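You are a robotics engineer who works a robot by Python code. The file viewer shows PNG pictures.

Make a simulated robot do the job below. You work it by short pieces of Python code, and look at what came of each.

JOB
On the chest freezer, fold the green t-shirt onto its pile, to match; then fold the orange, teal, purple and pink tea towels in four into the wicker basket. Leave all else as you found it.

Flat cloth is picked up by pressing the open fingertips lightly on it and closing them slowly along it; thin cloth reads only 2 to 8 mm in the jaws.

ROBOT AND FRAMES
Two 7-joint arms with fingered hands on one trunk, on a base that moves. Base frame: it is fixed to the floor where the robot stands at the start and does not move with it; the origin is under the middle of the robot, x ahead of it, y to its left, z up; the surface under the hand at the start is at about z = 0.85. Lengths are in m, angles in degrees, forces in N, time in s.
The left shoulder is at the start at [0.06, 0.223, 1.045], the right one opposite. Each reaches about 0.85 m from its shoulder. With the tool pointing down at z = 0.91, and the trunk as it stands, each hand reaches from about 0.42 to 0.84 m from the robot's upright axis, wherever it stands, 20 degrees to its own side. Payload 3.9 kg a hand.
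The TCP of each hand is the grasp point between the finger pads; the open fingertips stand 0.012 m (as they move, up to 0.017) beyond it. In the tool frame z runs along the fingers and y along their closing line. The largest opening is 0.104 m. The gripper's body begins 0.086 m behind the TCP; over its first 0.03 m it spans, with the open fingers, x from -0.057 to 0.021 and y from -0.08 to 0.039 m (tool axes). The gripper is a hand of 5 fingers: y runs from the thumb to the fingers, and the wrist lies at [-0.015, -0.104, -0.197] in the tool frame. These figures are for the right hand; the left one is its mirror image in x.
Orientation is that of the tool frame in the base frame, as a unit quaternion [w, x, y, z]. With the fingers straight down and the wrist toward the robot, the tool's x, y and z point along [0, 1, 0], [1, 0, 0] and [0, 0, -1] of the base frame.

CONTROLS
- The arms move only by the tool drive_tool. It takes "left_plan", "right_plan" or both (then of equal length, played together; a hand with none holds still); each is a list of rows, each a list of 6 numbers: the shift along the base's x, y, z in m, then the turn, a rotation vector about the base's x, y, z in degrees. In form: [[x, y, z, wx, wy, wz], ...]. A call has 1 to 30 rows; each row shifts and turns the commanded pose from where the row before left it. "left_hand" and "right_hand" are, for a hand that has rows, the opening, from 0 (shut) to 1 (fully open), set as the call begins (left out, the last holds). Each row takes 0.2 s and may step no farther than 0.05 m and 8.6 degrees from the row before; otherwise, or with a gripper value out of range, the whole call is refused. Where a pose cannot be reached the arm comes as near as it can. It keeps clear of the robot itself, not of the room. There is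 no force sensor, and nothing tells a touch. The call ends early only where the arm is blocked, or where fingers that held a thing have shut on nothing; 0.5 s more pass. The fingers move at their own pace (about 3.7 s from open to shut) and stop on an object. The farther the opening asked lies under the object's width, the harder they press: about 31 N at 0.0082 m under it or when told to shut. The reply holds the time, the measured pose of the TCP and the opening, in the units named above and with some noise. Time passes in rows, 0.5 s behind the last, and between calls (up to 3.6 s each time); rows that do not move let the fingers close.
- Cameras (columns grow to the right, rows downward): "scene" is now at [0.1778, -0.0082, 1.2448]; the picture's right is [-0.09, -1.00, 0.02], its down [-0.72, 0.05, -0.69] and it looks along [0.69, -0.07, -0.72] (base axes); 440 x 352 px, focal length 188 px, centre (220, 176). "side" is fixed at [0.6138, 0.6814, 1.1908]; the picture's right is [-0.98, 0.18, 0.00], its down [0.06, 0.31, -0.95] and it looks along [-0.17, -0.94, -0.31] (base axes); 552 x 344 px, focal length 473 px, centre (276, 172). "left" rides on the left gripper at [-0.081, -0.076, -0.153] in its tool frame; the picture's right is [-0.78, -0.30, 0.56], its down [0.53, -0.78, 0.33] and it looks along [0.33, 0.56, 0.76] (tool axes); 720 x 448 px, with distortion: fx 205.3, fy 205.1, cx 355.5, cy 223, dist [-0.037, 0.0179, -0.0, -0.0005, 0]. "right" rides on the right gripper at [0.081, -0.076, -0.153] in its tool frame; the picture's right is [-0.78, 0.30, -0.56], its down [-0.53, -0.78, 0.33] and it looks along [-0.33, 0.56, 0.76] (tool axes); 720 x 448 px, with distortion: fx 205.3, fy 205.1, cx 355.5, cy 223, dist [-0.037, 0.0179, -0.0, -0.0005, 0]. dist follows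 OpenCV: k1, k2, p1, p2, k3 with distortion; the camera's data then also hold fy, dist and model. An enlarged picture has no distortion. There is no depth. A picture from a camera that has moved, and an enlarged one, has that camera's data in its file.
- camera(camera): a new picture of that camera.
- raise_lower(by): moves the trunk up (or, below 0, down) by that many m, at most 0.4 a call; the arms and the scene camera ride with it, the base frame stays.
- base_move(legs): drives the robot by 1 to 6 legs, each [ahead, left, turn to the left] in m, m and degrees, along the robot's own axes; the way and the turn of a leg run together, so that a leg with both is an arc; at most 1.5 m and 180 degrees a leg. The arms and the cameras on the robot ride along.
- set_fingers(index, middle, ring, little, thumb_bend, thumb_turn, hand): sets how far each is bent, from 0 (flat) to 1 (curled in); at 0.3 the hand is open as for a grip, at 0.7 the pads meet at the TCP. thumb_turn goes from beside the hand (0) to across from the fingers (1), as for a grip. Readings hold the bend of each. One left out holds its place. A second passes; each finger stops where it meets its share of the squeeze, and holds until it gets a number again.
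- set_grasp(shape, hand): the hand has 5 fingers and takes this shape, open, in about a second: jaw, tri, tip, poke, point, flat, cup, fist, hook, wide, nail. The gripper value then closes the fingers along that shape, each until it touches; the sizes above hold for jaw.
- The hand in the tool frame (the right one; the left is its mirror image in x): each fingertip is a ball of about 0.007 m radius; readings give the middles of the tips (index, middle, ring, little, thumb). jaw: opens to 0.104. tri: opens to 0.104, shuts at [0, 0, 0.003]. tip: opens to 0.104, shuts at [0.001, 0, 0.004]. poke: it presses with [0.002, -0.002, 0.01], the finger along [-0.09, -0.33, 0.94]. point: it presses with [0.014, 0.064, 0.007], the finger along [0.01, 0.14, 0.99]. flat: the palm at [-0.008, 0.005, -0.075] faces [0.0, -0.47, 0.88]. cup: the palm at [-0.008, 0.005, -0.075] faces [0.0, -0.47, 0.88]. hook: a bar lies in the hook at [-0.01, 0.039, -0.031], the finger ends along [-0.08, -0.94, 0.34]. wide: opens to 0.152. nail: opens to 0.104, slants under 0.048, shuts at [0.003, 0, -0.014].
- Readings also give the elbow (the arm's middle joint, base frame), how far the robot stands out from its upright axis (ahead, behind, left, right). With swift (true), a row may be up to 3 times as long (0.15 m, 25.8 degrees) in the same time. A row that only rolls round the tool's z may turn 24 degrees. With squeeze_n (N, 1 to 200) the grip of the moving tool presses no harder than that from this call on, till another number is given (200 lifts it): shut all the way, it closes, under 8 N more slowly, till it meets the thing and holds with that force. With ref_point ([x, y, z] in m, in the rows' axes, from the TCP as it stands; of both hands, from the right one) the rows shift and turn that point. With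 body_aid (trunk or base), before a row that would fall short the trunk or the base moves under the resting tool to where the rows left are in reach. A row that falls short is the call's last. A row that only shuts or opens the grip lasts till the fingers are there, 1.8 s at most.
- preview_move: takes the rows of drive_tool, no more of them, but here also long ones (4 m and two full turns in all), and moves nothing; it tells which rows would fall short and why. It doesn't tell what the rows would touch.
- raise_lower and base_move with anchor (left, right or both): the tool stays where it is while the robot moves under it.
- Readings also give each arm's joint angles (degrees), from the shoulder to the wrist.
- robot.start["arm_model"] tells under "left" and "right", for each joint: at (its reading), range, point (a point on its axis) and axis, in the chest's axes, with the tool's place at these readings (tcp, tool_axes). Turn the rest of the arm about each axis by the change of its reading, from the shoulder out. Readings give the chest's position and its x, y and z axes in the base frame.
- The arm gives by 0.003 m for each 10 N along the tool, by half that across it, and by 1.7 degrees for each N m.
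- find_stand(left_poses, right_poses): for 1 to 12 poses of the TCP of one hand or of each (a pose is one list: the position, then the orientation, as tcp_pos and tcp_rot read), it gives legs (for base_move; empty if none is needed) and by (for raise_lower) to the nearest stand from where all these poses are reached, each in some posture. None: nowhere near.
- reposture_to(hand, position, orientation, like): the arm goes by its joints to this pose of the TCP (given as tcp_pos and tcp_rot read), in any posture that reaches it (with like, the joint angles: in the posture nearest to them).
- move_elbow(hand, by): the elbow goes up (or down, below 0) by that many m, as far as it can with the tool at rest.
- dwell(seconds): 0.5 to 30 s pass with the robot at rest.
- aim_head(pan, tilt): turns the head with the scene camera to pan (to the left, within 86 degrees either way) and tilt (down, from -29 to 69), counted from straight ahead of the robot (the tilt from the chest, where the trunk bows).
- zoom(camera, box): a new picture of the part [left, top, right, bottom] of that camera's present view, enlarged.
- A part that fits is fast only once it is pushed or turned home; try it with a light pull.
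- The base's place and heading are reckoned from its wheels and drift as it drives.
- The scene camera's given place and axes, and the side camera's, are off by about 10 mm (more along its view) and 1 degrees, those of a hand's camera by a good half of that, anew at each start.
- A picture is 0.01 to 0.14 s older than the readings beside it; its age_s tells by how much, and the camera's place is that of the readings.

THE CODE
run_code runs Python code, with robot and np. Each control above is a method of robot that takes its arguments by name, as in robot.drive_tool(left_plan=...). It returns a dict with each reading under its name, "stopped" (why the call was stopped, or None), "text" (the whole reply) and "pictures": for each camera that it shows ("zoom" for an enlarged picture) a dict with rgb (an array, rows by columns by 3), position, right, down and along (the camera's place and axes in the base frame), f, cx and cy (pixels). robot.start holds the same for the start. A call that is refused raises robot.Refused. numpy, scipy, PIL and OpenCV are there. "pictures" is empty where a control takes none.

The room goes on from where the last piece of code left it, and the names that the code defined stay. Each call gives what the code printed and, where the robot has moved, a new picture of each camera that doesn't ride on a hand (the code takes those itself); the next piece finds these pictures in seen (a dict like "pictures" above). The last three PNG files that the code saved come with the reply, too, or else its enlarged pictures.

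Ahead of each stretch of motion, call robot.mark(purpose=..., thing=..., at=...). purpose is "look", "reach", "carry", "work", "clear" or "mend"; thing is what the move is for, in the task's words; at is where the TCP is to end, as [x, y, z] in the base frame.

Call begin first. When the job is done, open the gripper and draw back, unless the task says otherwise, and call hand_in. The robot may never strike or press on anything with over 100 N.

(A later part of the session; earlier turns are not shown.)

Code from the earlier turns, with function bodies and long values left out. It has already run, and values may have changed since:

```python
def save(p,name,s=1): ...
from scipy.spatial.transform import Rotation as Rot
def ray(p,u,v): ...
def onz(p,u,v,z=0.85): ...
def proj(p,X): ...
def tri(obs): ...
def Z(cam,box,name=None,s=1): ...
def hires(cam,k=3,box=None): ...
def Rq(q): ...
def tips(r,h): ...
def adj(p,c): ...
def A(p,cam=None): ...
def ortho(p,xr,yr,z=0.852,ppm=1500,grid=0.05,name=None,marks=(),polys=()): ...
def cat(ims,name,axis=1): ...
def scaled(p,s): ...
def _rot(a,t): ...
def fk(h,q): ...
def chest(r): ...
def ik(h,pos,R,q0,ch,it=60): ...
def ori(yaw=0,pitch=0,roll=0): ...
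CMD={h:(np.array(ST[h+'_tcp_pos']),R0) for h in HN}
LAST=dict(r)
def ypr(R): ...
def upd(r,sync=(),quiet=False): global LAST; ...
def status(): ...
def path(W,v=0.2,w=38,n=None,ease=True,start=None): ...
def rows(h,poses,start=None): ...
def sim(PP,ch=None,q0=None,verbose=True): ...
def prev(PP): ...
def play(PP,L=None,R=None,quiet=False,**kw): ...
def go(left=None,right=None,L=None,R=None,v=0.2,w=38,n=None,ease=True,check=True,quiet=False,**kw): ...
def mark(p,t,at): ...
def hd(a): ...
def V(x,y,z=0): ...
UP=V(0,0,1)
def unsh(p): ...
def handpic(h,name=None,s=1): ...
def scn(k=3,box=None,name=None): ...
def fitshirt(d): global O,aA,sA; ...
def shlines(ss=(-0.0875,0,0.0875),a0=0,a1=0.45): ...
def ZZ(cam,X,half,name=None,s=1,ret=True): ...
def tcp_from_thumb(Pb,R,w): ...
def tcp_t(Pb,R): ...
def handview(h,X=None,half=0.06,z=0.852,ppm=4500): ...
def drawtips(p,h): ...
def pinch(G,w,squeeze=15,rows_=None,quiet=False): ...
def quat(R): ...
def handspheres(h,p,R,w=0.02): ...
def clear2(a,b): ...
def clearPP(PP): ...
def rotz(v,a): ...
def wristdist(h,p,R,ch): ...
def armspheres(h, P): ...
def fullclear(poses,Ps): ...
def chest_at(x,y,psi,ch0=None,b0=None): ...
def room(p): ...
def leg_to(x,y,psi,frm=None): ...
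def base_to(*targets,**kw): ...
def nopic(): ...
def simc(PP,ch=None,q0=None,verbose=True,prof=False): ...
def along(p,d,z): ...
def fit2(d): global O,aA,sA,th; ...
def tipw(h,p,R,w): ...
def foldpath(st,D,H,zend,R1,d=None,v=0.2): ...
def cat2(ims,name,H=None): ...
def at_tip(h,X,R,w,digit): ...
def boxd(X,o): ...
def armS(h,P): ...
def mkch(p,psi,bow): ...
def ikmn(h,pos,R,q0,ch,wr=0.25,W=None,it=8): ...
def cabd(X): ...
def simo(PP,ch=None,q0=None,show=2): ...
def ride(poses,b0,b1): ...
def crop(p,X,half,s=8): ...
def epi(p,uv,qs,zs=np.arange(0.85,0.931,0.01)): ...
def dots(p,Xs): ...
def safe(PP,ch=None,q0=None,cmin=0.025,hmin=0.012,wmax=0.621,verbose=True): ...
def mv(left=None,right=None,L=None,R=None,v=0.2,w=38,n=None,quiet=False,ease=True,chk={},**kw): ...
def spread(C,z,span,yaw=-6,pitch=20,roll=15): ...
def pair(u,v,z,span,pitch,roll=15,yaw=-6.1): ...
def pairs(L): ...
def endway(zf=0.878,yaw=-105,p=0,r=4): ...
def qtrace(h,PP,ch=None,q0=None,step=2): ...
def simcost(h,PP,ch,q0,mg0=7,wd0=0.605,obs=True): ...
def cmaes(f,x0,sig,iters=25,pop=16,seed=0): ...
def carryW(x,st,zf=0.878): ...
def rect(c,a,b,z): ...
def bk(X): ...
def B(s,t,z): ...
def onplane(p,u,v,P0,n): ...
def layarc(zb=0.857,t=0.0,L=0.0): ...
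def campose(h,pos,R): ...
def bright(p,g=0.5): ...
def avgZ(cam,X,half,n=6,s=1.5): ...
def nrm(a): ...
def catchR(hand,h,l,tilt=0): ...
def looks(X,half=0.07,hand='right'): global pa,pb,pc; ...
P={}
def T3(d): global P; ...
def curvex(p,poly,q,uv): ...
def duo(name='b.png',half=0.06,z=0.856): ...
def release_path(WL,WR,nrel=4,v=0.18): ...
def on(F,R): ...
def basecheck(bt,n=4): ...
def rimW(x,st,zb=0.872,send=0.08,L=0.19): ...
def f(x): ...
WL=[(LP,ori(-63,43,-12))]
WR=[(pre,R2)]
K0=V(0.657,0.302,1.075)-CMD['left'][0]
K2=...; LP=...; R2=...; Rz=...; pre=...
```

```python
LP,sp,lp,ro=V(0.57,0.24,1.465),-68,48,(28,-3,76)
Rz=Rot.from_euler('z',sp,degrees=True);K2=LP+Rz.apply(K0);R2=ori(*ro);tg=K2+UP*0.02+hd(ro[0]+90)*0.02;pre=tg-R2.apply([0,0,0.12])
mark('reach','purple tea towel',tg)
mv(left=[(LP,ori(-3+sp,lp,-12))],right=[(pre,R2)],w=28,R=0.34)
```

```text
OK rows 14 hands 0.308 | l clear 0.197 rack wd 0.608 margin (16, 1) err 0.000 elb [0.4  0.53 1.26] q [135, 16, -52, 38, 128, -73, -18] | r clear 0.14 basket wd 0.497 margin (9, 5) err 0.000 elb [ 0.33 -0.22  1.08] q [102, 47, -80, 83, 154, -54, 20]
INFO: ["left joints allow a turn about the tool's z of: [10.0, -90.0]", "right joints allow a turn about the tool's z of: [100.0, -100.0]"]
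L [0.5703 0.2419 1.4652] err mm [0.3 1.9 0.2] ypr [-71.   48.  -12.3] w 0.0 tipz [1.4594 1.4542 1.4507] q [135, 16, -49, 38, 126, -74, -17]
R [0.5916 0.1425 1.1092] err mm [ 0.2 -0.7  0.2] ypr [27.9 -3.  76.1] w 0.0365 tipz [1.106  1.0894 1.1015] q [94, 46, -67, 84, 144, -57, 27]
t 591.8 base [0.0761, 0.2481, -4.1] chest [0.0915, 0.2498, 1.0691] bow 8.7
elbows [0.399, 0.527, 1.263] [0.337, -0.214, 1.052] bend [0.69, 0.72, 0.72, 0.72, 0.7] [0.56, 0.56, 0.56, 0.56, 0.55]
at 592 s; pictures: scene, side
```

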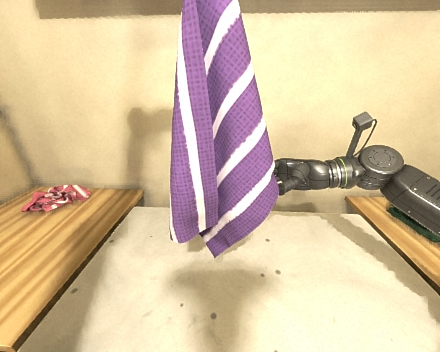

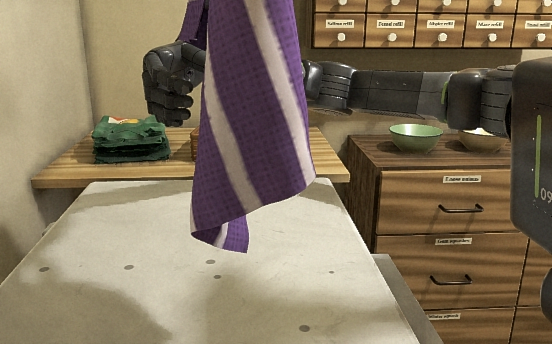

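```python
pa=scn(4,[150,90,330,270]);pa=scaled(pa,1.3);save(pa,'a.png');pb=A(hires('right',2));save(pb,'b.png');pc=A(hires('side',2));save(pc,'c.png')
```

```text
at 596 s; pictures: a.png, b.png, c.png
```

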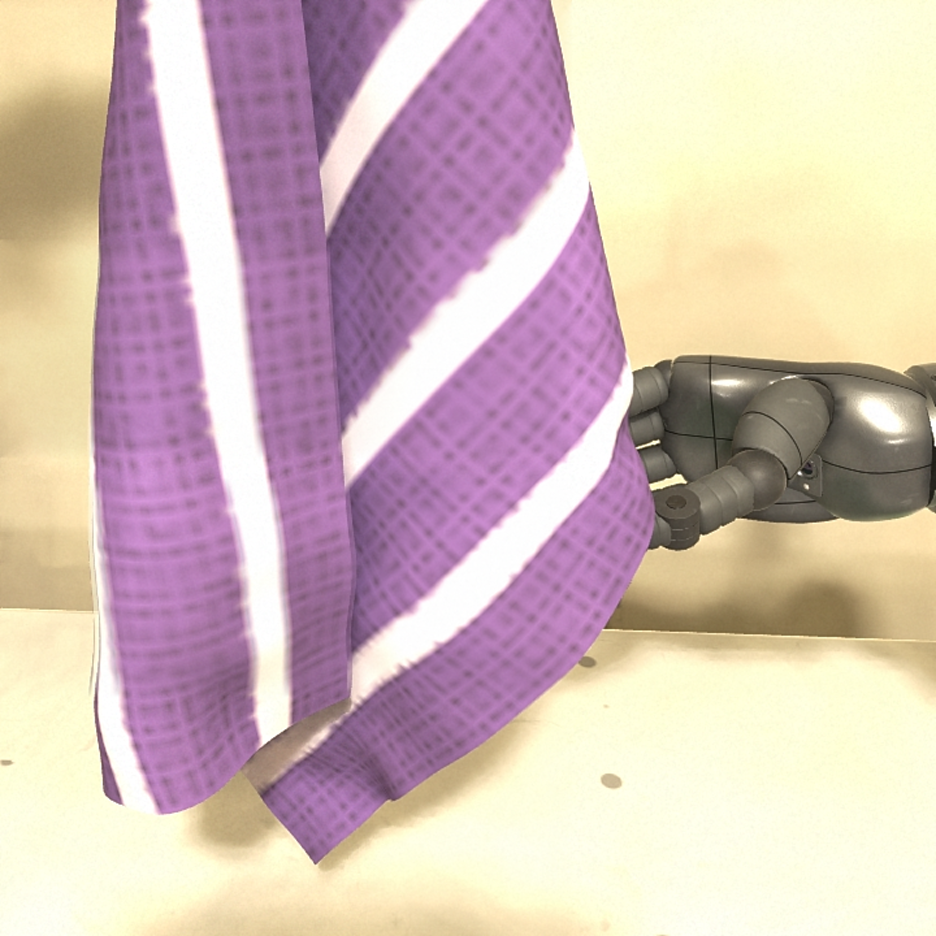

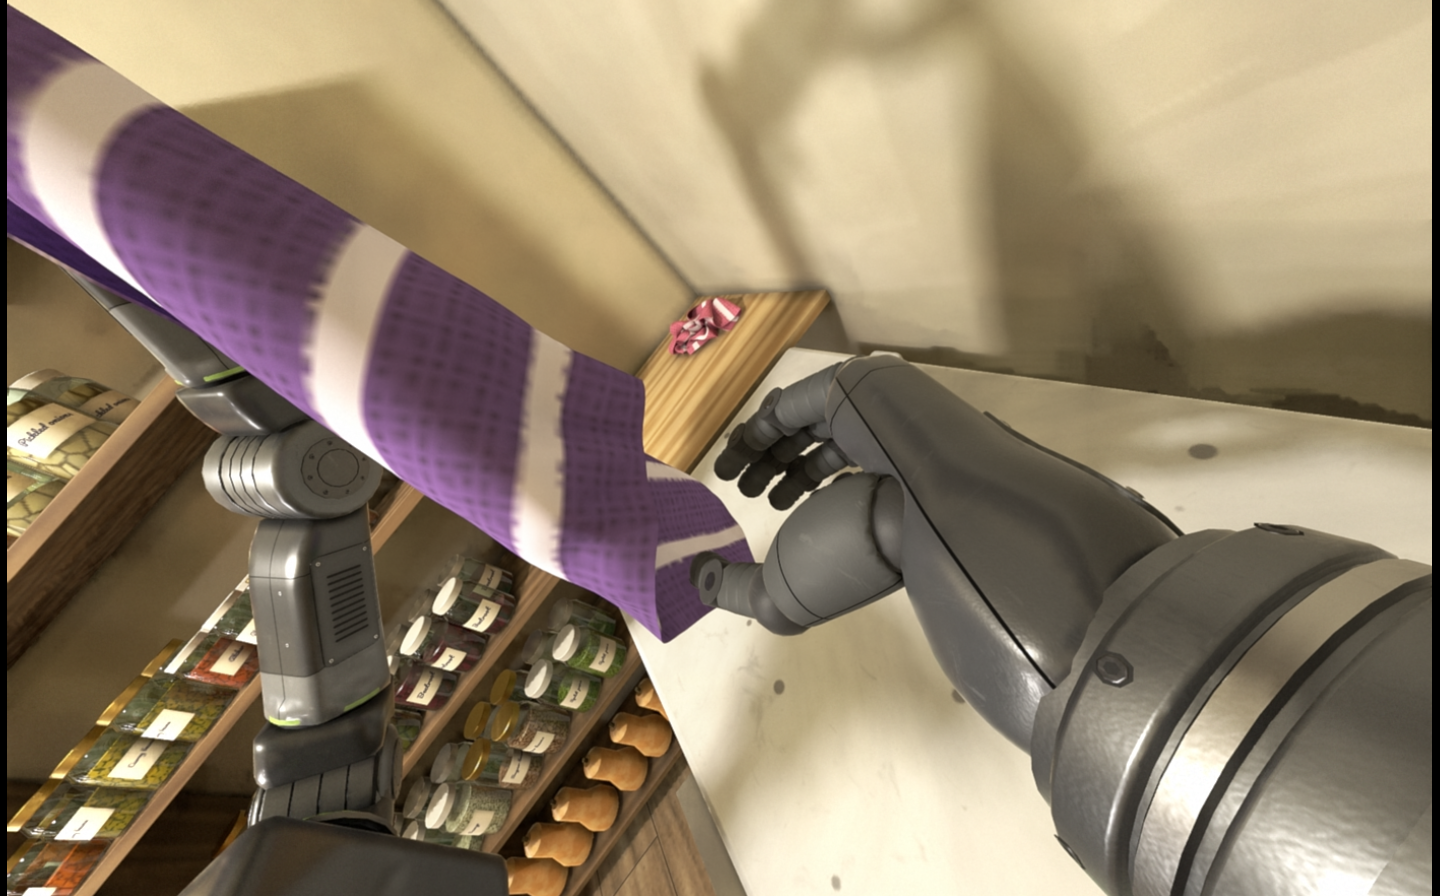

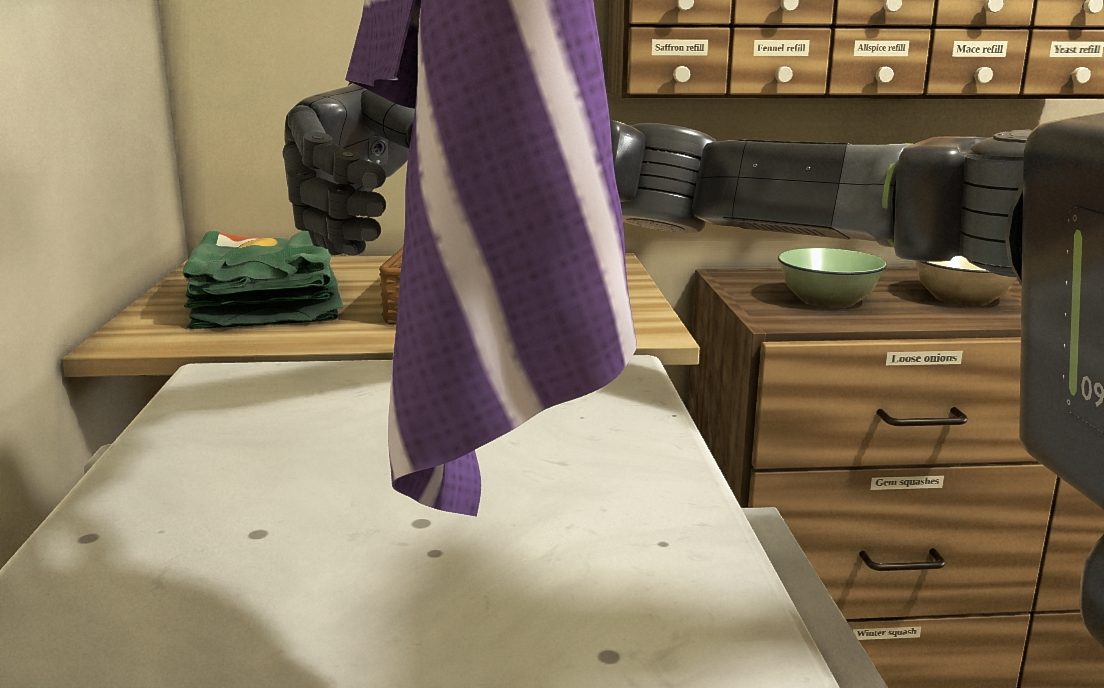

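```python
for z in (1.055,1.063,1.07): X=onz(pa,350,697,z);print('K',X.round(3),round(np.linalg.norm(X-CMD['left'][0]),3),onz(pa,290,725,z-0.004).round(3),onz(pa,260,747,z-0.007).round(3))
T3(dict(low=[(pa,317,864),(pc,477,516)],s2=[(pa,158,814),(pc,636,348)],s2b=[(pa,122,803),(pc,622,370)]))
wing=[(628,360),(632,420),(655,510),(648,552),(605,625),(540,695),(470,750),(400,797),(317,864)]
for uv in [(642,380),(648,470),(657,545),(657,600),(665,642),(700,620),(750,565)]:
    X,e=curvex(pa,wing,pb,uv);print('wing',uv,X.round(3),round(e,1))
pl=A(hires('left',2));save(pl,'b.png');print(proj(pl,onz(pa,350,697,1.063)))
```

```text
K [0.544 0.232 1.055] 0.411 [0.534 0.254 1.051] [0.527 0.264 1.048]
K [0.535 0.232 1.063] 0.404 [0.525 0.253 1.059] [0.518 0.263 1.056]
K [0.526 0.232 1.07 ] 0.397 [0.518 0.253 1.066] [0.511 0.263 1.063]
low [0.57  0.244 0.949] [[5.6, -14.2], [9.1, 8.1]]
s2 [0.503 0.293 1.051] [[9.9, -20.8], [12.3, 10.3]]
s2b [0.513 0.307 1.047] [[10.1, -20.3], [12.9, 10.7]]
wing (642, 380) [0.612 0.132 1.185] 63.6
wing (648, 470) [0.589 0.129 1.164] 0.7
wing (657, 545) [0.568 0.129 1.143] 0.4
wing (657, 600) [0.55  0.127 1.13 ] 0.4
wing (665, 642) [0.518 0.175 1.069] 0.2
wing (700, 620) [0.53  0.197 1.034] 0.3
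wing (750, 565) [0.581 0.115 1.11 ] 0.6
[1110.3196 1104.9286]
at 596 s; pictures: b.png
```

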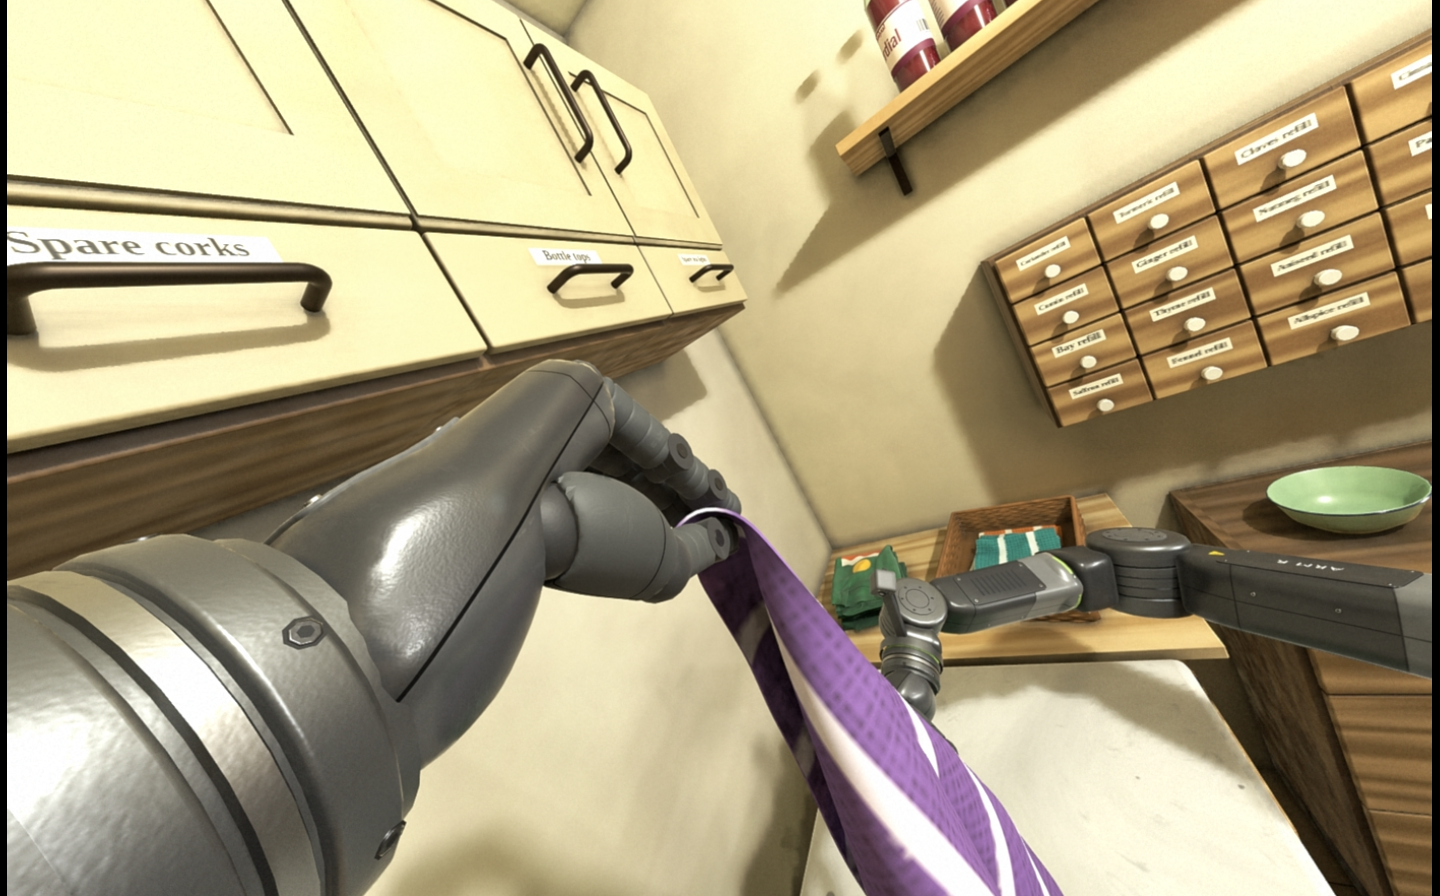

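```python
WR=[(V(0.565,0.10,1.09),ori(20,-2,77)),(V(0.49,0.105,1.082),ori(10,0,78)),(V(0.472,0.155,1.082),ori(4,0,78)),(V(0.51,0.192,1.084),ori(0,0,78))]
PP=path({'right':WR+[(V(0.527,0.25,1.082),ori(0,0,78))]},v=0.12);safe(PP);qtrace('right',PP)
```

```text
OK rows 14 hands 0.273 | r clear 0.107 basket wd 0.488 margin (9, 4) err 0.000 elb [ 0.32 -0.23  1.06] q [97, 50, -78, 128, 45, -29, 133]
1 [0.577 0.108 1.095] [23. -2. 77.] [90, 54, -66, 91, 144, -53, 27] e 0.0 0.0 elb [ 0.3  -0.24  1.04] wd 0.47
3 [0.541 0.101 1.086] [17. -1. 77.] [87, 65, -66, 106, 143, -41, 31] e 0.0 0.0 elb [ 0.25 -0.27  1.04] wd 0.412
5 [0.492 0.104 1.082] [11. -0. 78.] [87, 75, -68, 122, 138, -29, 38] e 0.0 0.0 elb [ 0.19 -0.29  1.05] wd 0.342
7 [0.473 0.143 1.082] [ 5. -0. 78.] [99, 75, -81, 133, 109, -17, 71] e 0.0 0.0 elb [ 0.2  -0.29  1.07] wd 0.291
9 [0.495 0.178 1.083] [ 1. -0. 78.] [105, 67, -87, 133, 67, -17, 114] e 0.0 0.0 elb [ 0.24 -0.28  1.08] wd 0.29
11 [0.52  0.215 1.084] [ 0. -0. 78.] [100, 57, -81, 130, 52, -23, 128] e 0.0 0.0 elb [ 0.29 -0.25  1.07] wd 0.305
13 [0.527 0.25  1.082] [ 0. -0. 78.] [97, 50, -78, 128, 45, -29, 133] e 0.0 0.0 elb [ 0.32 -0.23  1.06] wd 0.314
at 596 s; pictures: none, as the robot has not moved
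```

```python
mark('reach','purple tea towel',(0.527,0.25,1.082))
mv(right=WR,v=0.1,R=0.38)
```

```text
OK rows 13 hands 0.312 | r clear 0.108 basket wd 0.490 margin (8, 4) err 0.000 elb [ 0.26 -0.27  1.07] q [102, 63, -83, 131, 58, -20, 122]
INFO: ["right joints allow a turn about the tool's z of: [140.0, -360.0]"]
L [0.57   0.2419 1.4651] err mm [0.  1.9 0.1] ypr [-70.9  48.  -12.3] w 0.0 tipz [1.4592 1.4541 1.4506] q [134, 16, -49, 38, 125, -74, -17]
R [0.5106 0.1913 1.084 ] err mm [ 0.6 -0.7  0. ] ypr [-0.2 -0.2 78. ] w 0.0386 tipz [1.0819 1.0655 1.0765] q [99, 63, -80, 131, 59, -22, 121]
t 599.5 base [0.0761, 0.2481, -4.1] chest [0.0902, 0.2498, 1.0708] bow 8.6
elbows [0.399, 0.528, 1.263] [0.2609, -0.267, 1.071] bend [0.69, 0.72, 0.72, 0.72, 0.7] [0.55, 0.55, 0.55, 0.55, 0.55]
at 600 s; pictures: scene, side
```

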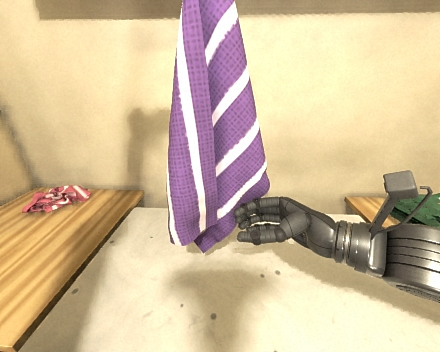

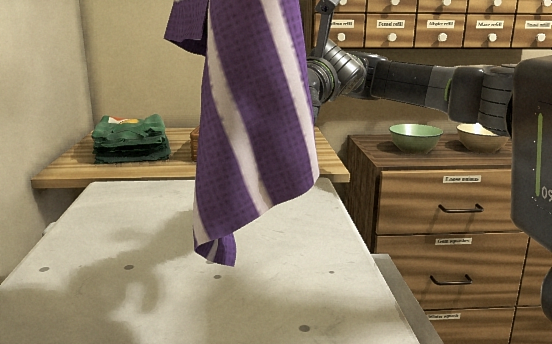

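```python
looks(V(0.535,0.235,1.08),0.07,'right')
```

```text
at 602 s; pictures: a.png, b.png, c.png
```

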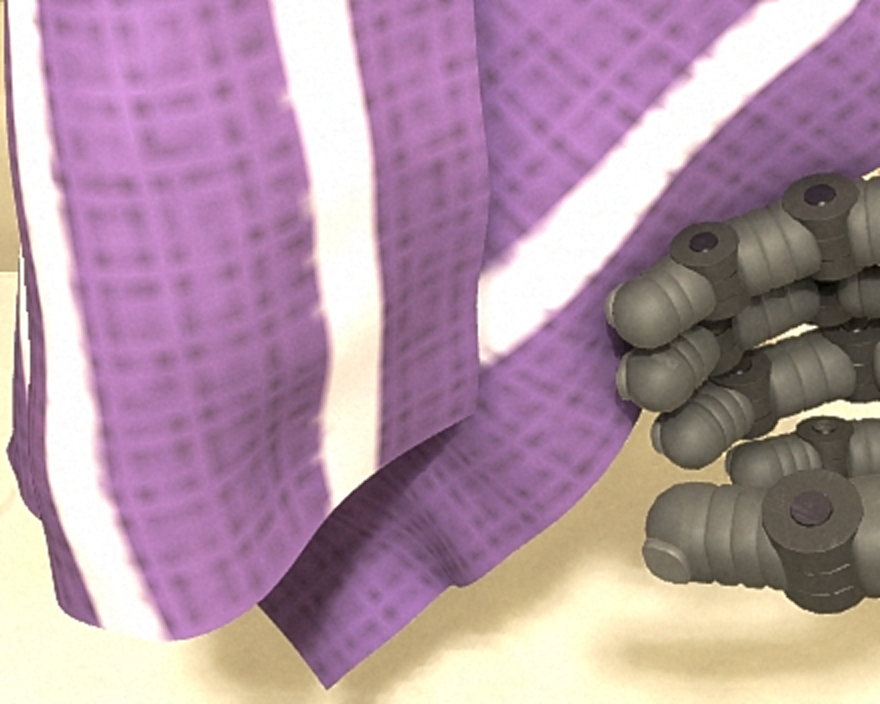

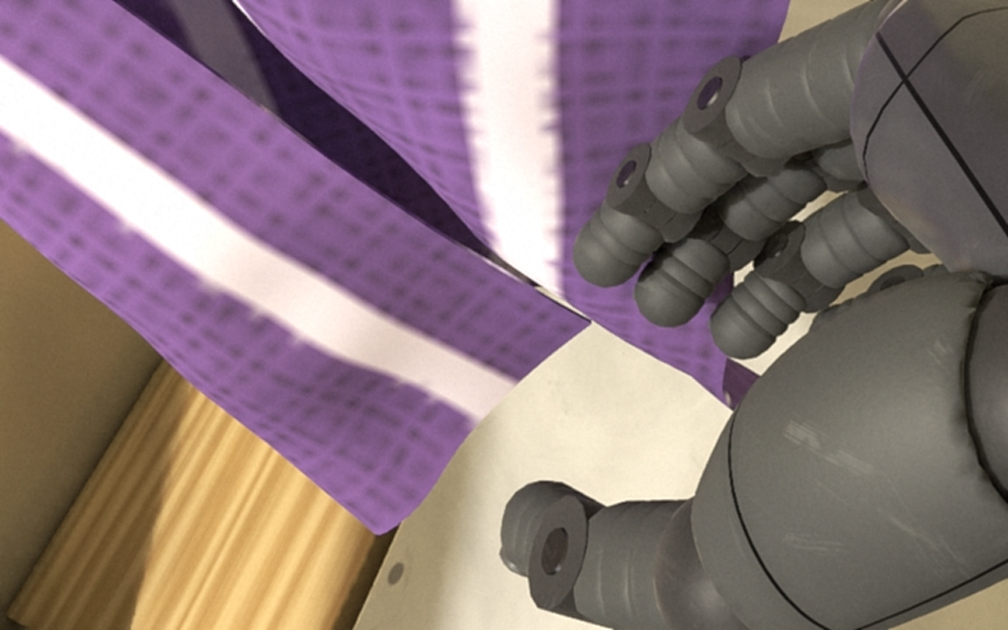

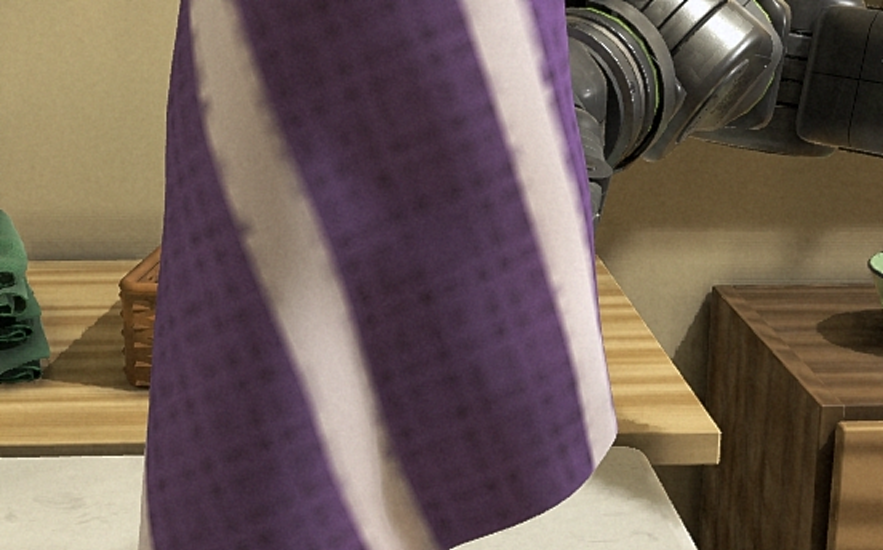

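```python
T3(dict(K=[(pa,474,412),(pb,591,322)],h1=[(pa,378,470),(pb,519,382)],h2=[(pa,331,510),(pb,478,424)],bk1=[(pa,585,490),(pb,592,322)]))
edge=[(474,412),(478,330),(485,220),(484,120),(475,0)]
for uv in [(540,291),(490,260),(400,205),(300,135)]:
    X,e=curvex(pa,edge,pb,uv);print('edge',uv,X.round(3),round(e,1))
low=[(492,362),(550,320),(600,275),(650,210),(720,135),(800,55),(860,0)]
for uv in [(563,290),(561,200),(557,100),(556,10)]:
    X,e=curvex(pa,low,pb,uv);print('wing stripe',uv,X.round(3),round(e,1))
print(tips(LAST,'right').round(3))
```

```text
K [0.544 0.23  1.06 ] [[-1.0, -4.6], [1.8, 3.7]]
h1 [0.53  0.25  1.058] [[-1.9, -8.8], [3.2, 6.5]]
h2 [0.519 0.259 1.059] [[-2.3, -10.4], [3.6, 7.6]]
bk1 [0.525 0.21  1.068] [[-10.5, -55.2], [19.6, 47.1]]
edge (540, 291) [0.541 0.229 1.078] 0.9
edge (490, 260) [0.539 0.228 1.094] 1.1
edge (400, 205) [0.536 0.228 1.12 ] 1.3
edge (300, 135) [0.534 0.228 1.145] 1.0
wing stripe (563, 290) [0.54  0.221 1.078] 0.4
wing stripe (561, 200) [0.541 0.199 1.103] 0.7
wing stripe (557, 100) [0.544 0.182 1.123] 0.3
wing stripe (556, 10) [0.546 0.169 1.138] 1.0
[[0.537 0.196 1.089]
 [0.538 0.193 1.073]
 [0.537 0.185 1.057]
 [0.539 0.17  1.045]
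 [0.483 0.195 1.084]]
at 602 s; pictures: none, as the robot has not moved
```

```python
mv(right=[(V(0.538,0.205,1.082),ori(12,0,80))],v=0.05,quiet=True)
looks(V(0.545,0.235,1.08),0.06,'right');print(tips(LAST,'right').round(3))
```

```text
OK rows 5 hands 0.304 | r clear 0.12 basket wd 0.368 margin (14, 4) err 0.000 elb [ 0.3  -0.25  1.06] q [96, 56, -80, 116, 119, -18, 57]
INFO: ["right joints allow a turn about the tool's z of: [150.0, -200.0]"]
[[0.564 0.215 1.087]
 [0.565 0.213 1.07 ]
 [0.566 0.205 1.054]
 [0.571 0.192 1.042]
 [0.511 0.202 1.081]]
at 606 s; pictures: scene, side, a.png, b.png, c.png
```

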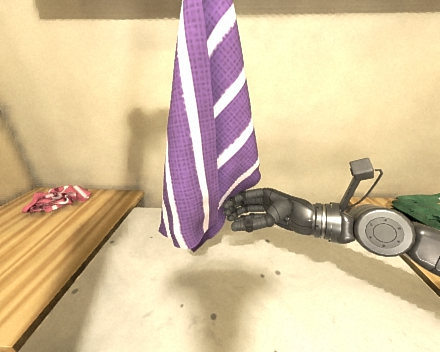

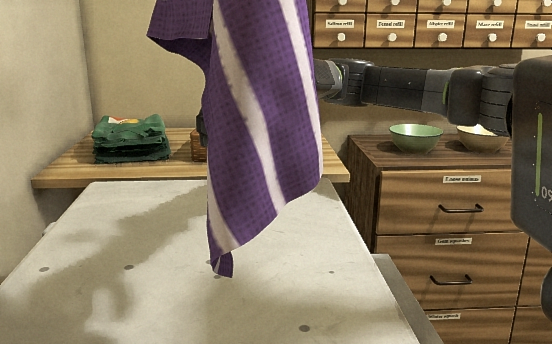

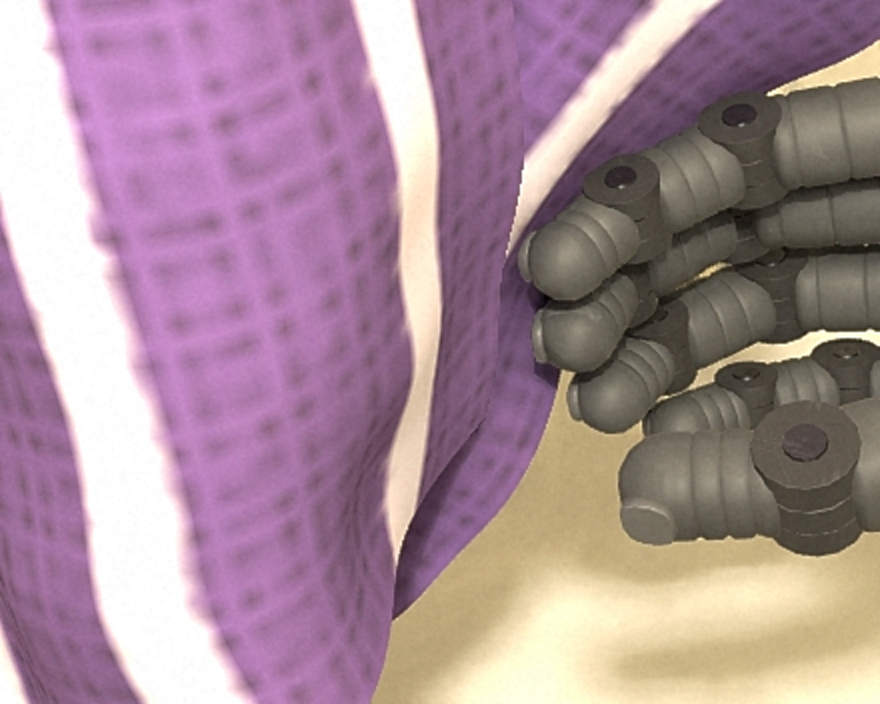

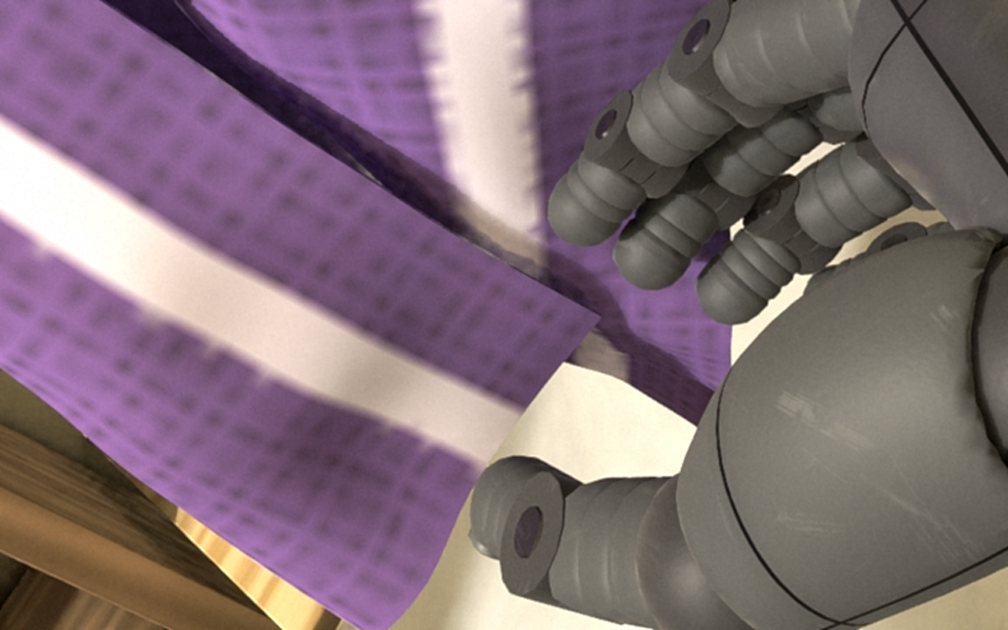

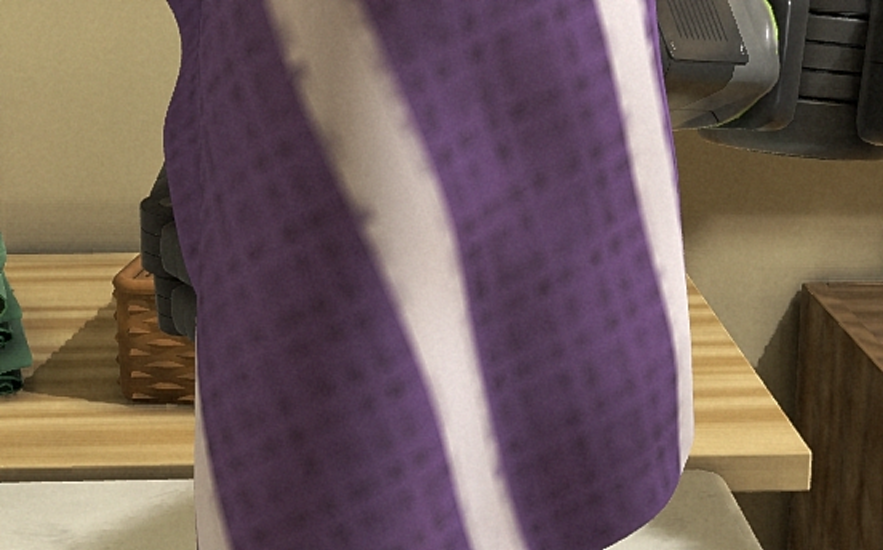

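```python
T3(dict(K=[(pa,484,422),(pb,600,316)],h1=[(pa,419,502),(pb,523,415)],h2=[(pa,395,580),(pb,482,470)]))
edge=[(484,422),(495,375),(500,290),(520,215),(524,130),(513,0)]
for uv in [(545,286),(470,243),(380,187),(300,135)]:
    X,e=curvex(pa,edge,pb,uv);print('edge',uv,X.round(3),round(e,1))
pa2=ZZ('scene',V(0.545,0.235,1.08),0.06,'a.png',s=2)
```

```text
K [0.553 0.229 1.062] [[-4.5, -12.6], [5.1, 10.6]]
h1 [0.531 0.241 1.061] [[-2.4, -6.2], [2.3, 5.0]]
h2 [0.518 0.245 1.059] [[-7.0, -17.3], [6.0, 13.9]]
edge (545, 286) [0.551 0.226 1.081] 0.5
edge (470, 243) [0.548 0.224 1.101] 0.6
edge (380, 187) [0.546 0.222 1.122] 1.4
edge (300, 135) [0.545 0.223 1.138] 1.1
at 606 s; pictures: a.png
```

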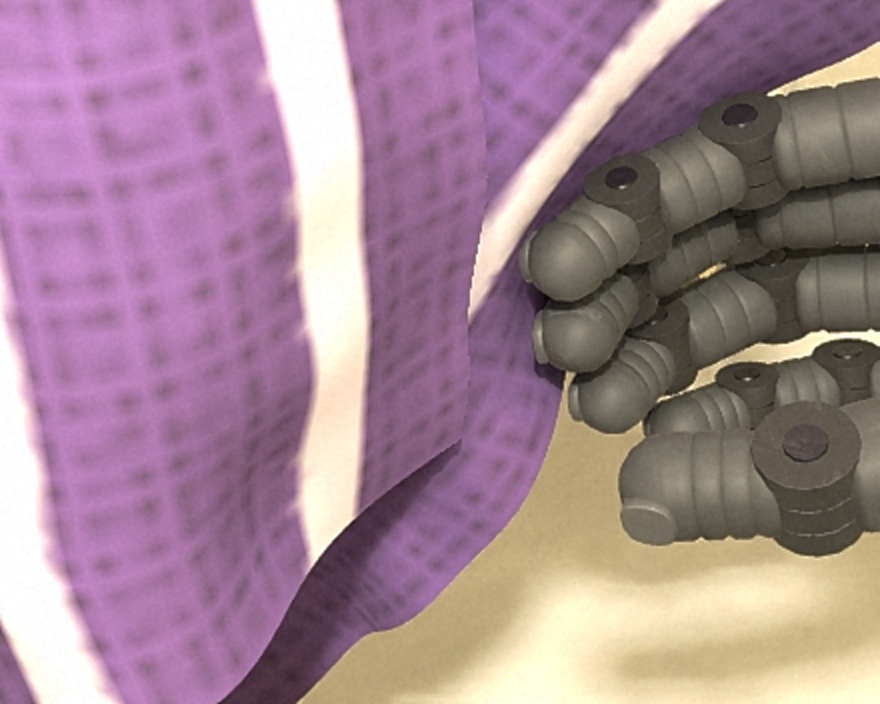

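```python
looks(V(0.545,0.235,1.08),0.06,'right')
```

```text
at 606 s; pictures: a.png, b.png, c.png
```

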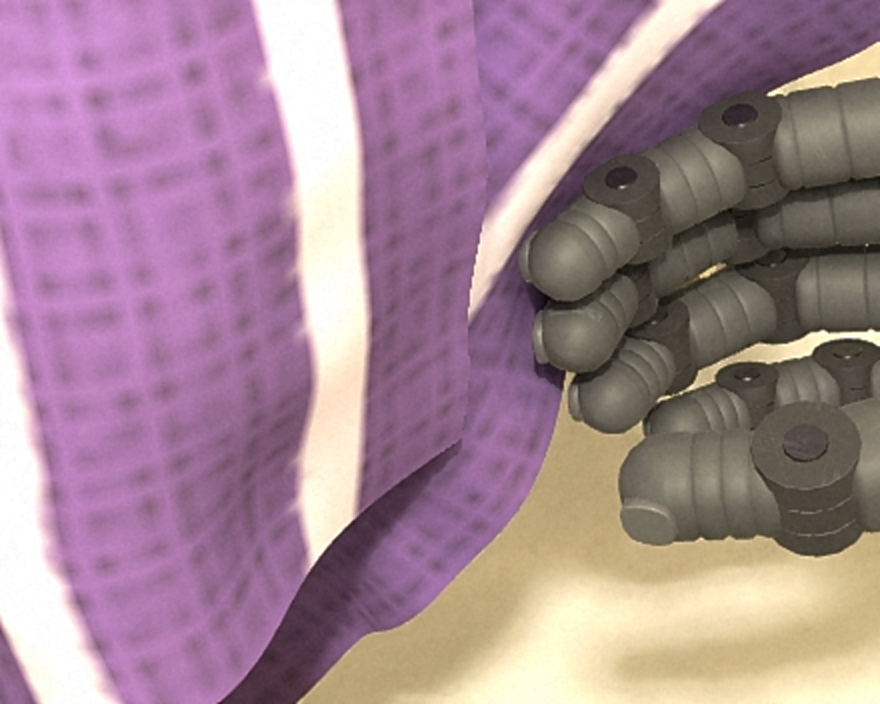

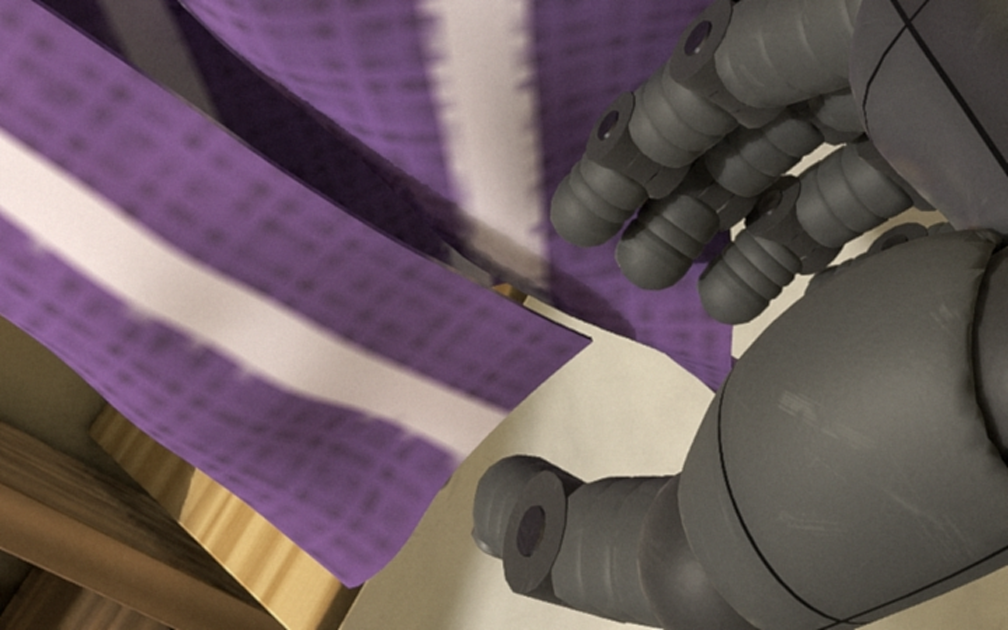

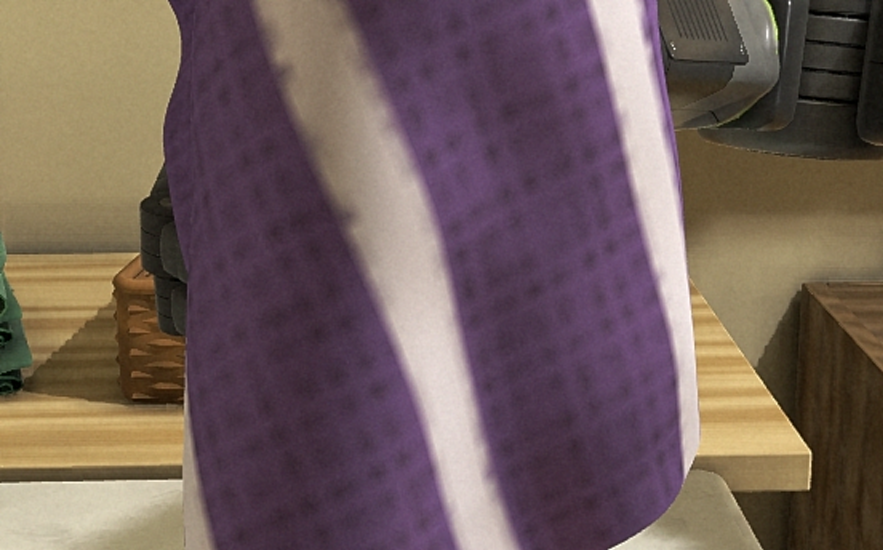

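```python
T3(dict(K=[(pa,461,441),(pb,592,339)],h1=[(pa,358,515),(pb,508,412)],h2=[(pa,309,570),(pb,465,458)]))
h1=nrm(P['h1']-P['K']);print(h1)
tg=P['K']+0.018*h1+UP*0.021;Rc=ori(22,0,82);print(tg)
mv(right=[(tg-Rc.apply([0,0,0.022])+V(0.002,0,0),ori(18,0,81)),(tg,Rc)],v=0.05,quiet=True)
looks(tg,0.05,'right');print(tips(LAST,'right').round(3))
```

```text
K [0.55  0.233 1.059] [[-3.0, -8.1], [3.3, 6.7]]
h1 [0.532 0.251 1.058] [[-2.3, -6.2], [2.2, 4.8]]
h2 [0.521 0.259 1.057] [[-2.9, -7.6], [2.5, 5.7]]
[-0.7115  0.7011 -0.046 ]
[0.5373 0.246  1.0792]
OK rows 6 hands 0.287 | r clear 0.103 top wd 0.403 margin (29, 4) err 0.000 elb [ 0.34 -0.21  1.02] q [87, 45, -70, 108, 129, -27, 43]
INFO: ["right joints allow a turn about the tool's z of: [150.0, -150.0]"]
[[0.561 0.26  1.084]
 [0.562 0.259 1.067]
 [0.564 0.252 1.051]
 [0.572 0.24  1.038]
 [0.511 0.239 1.078]]
at 609 s; pictures: scene, side, a.png, b.png, c.png
```

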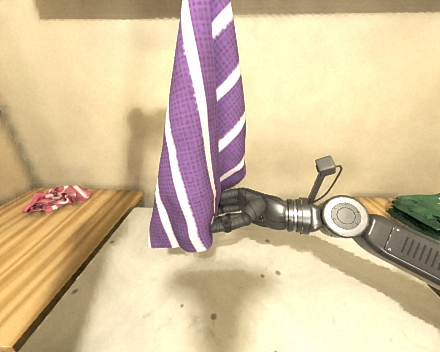

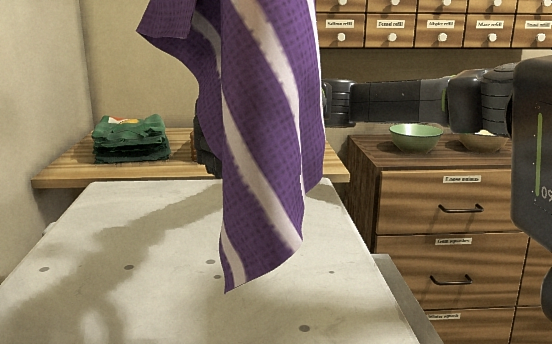

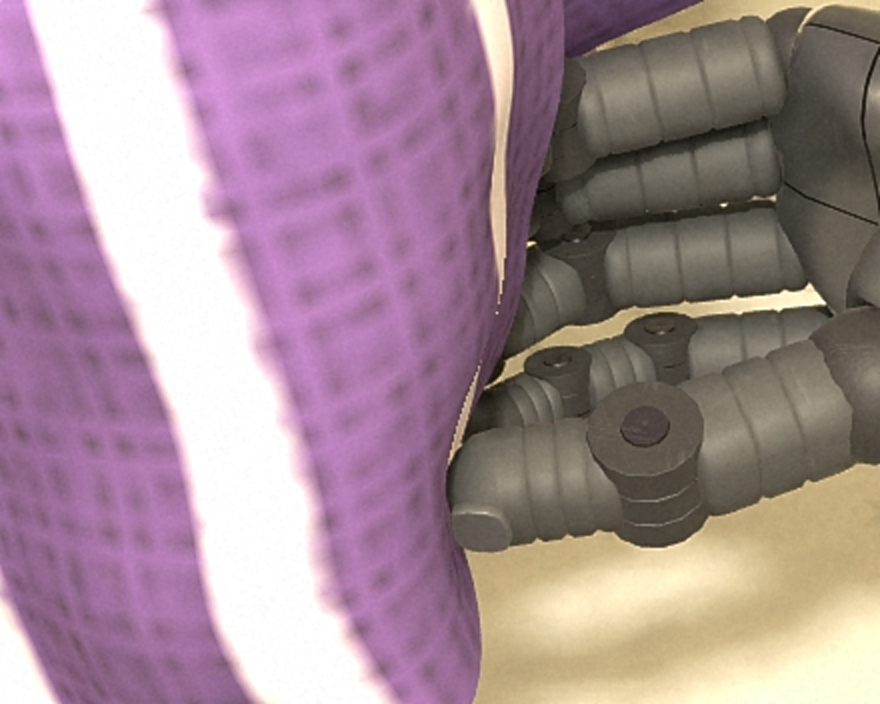

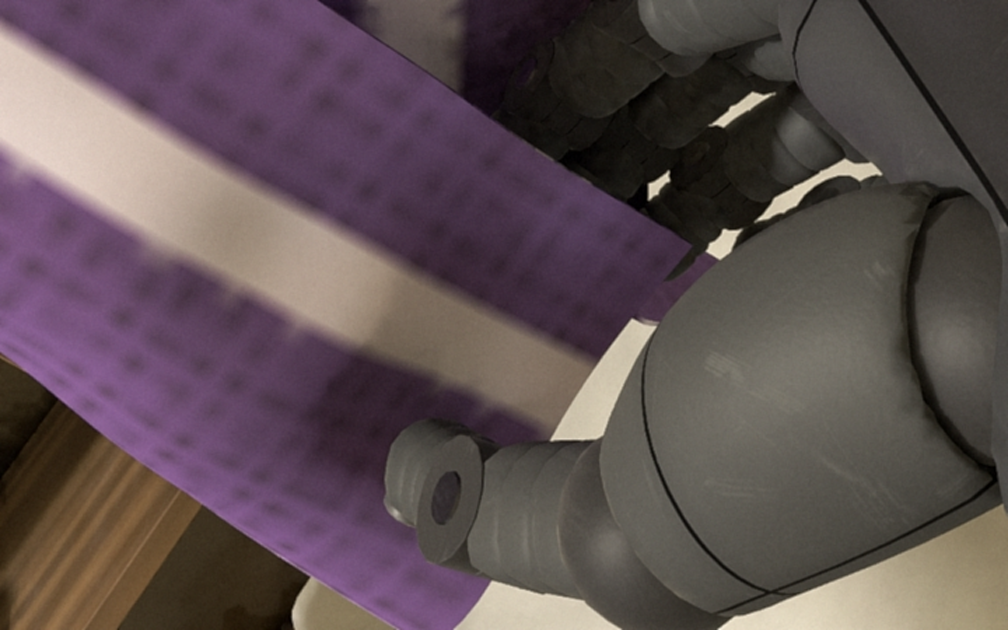

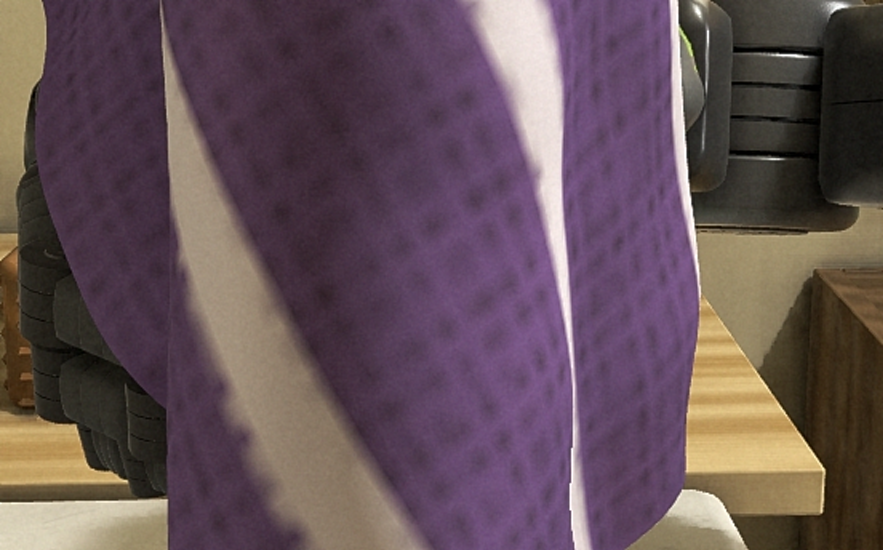

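```python
looks(tg,0.05,'right')
```

```text
at 609 s; pictures: a.png, b.png, c.png
```

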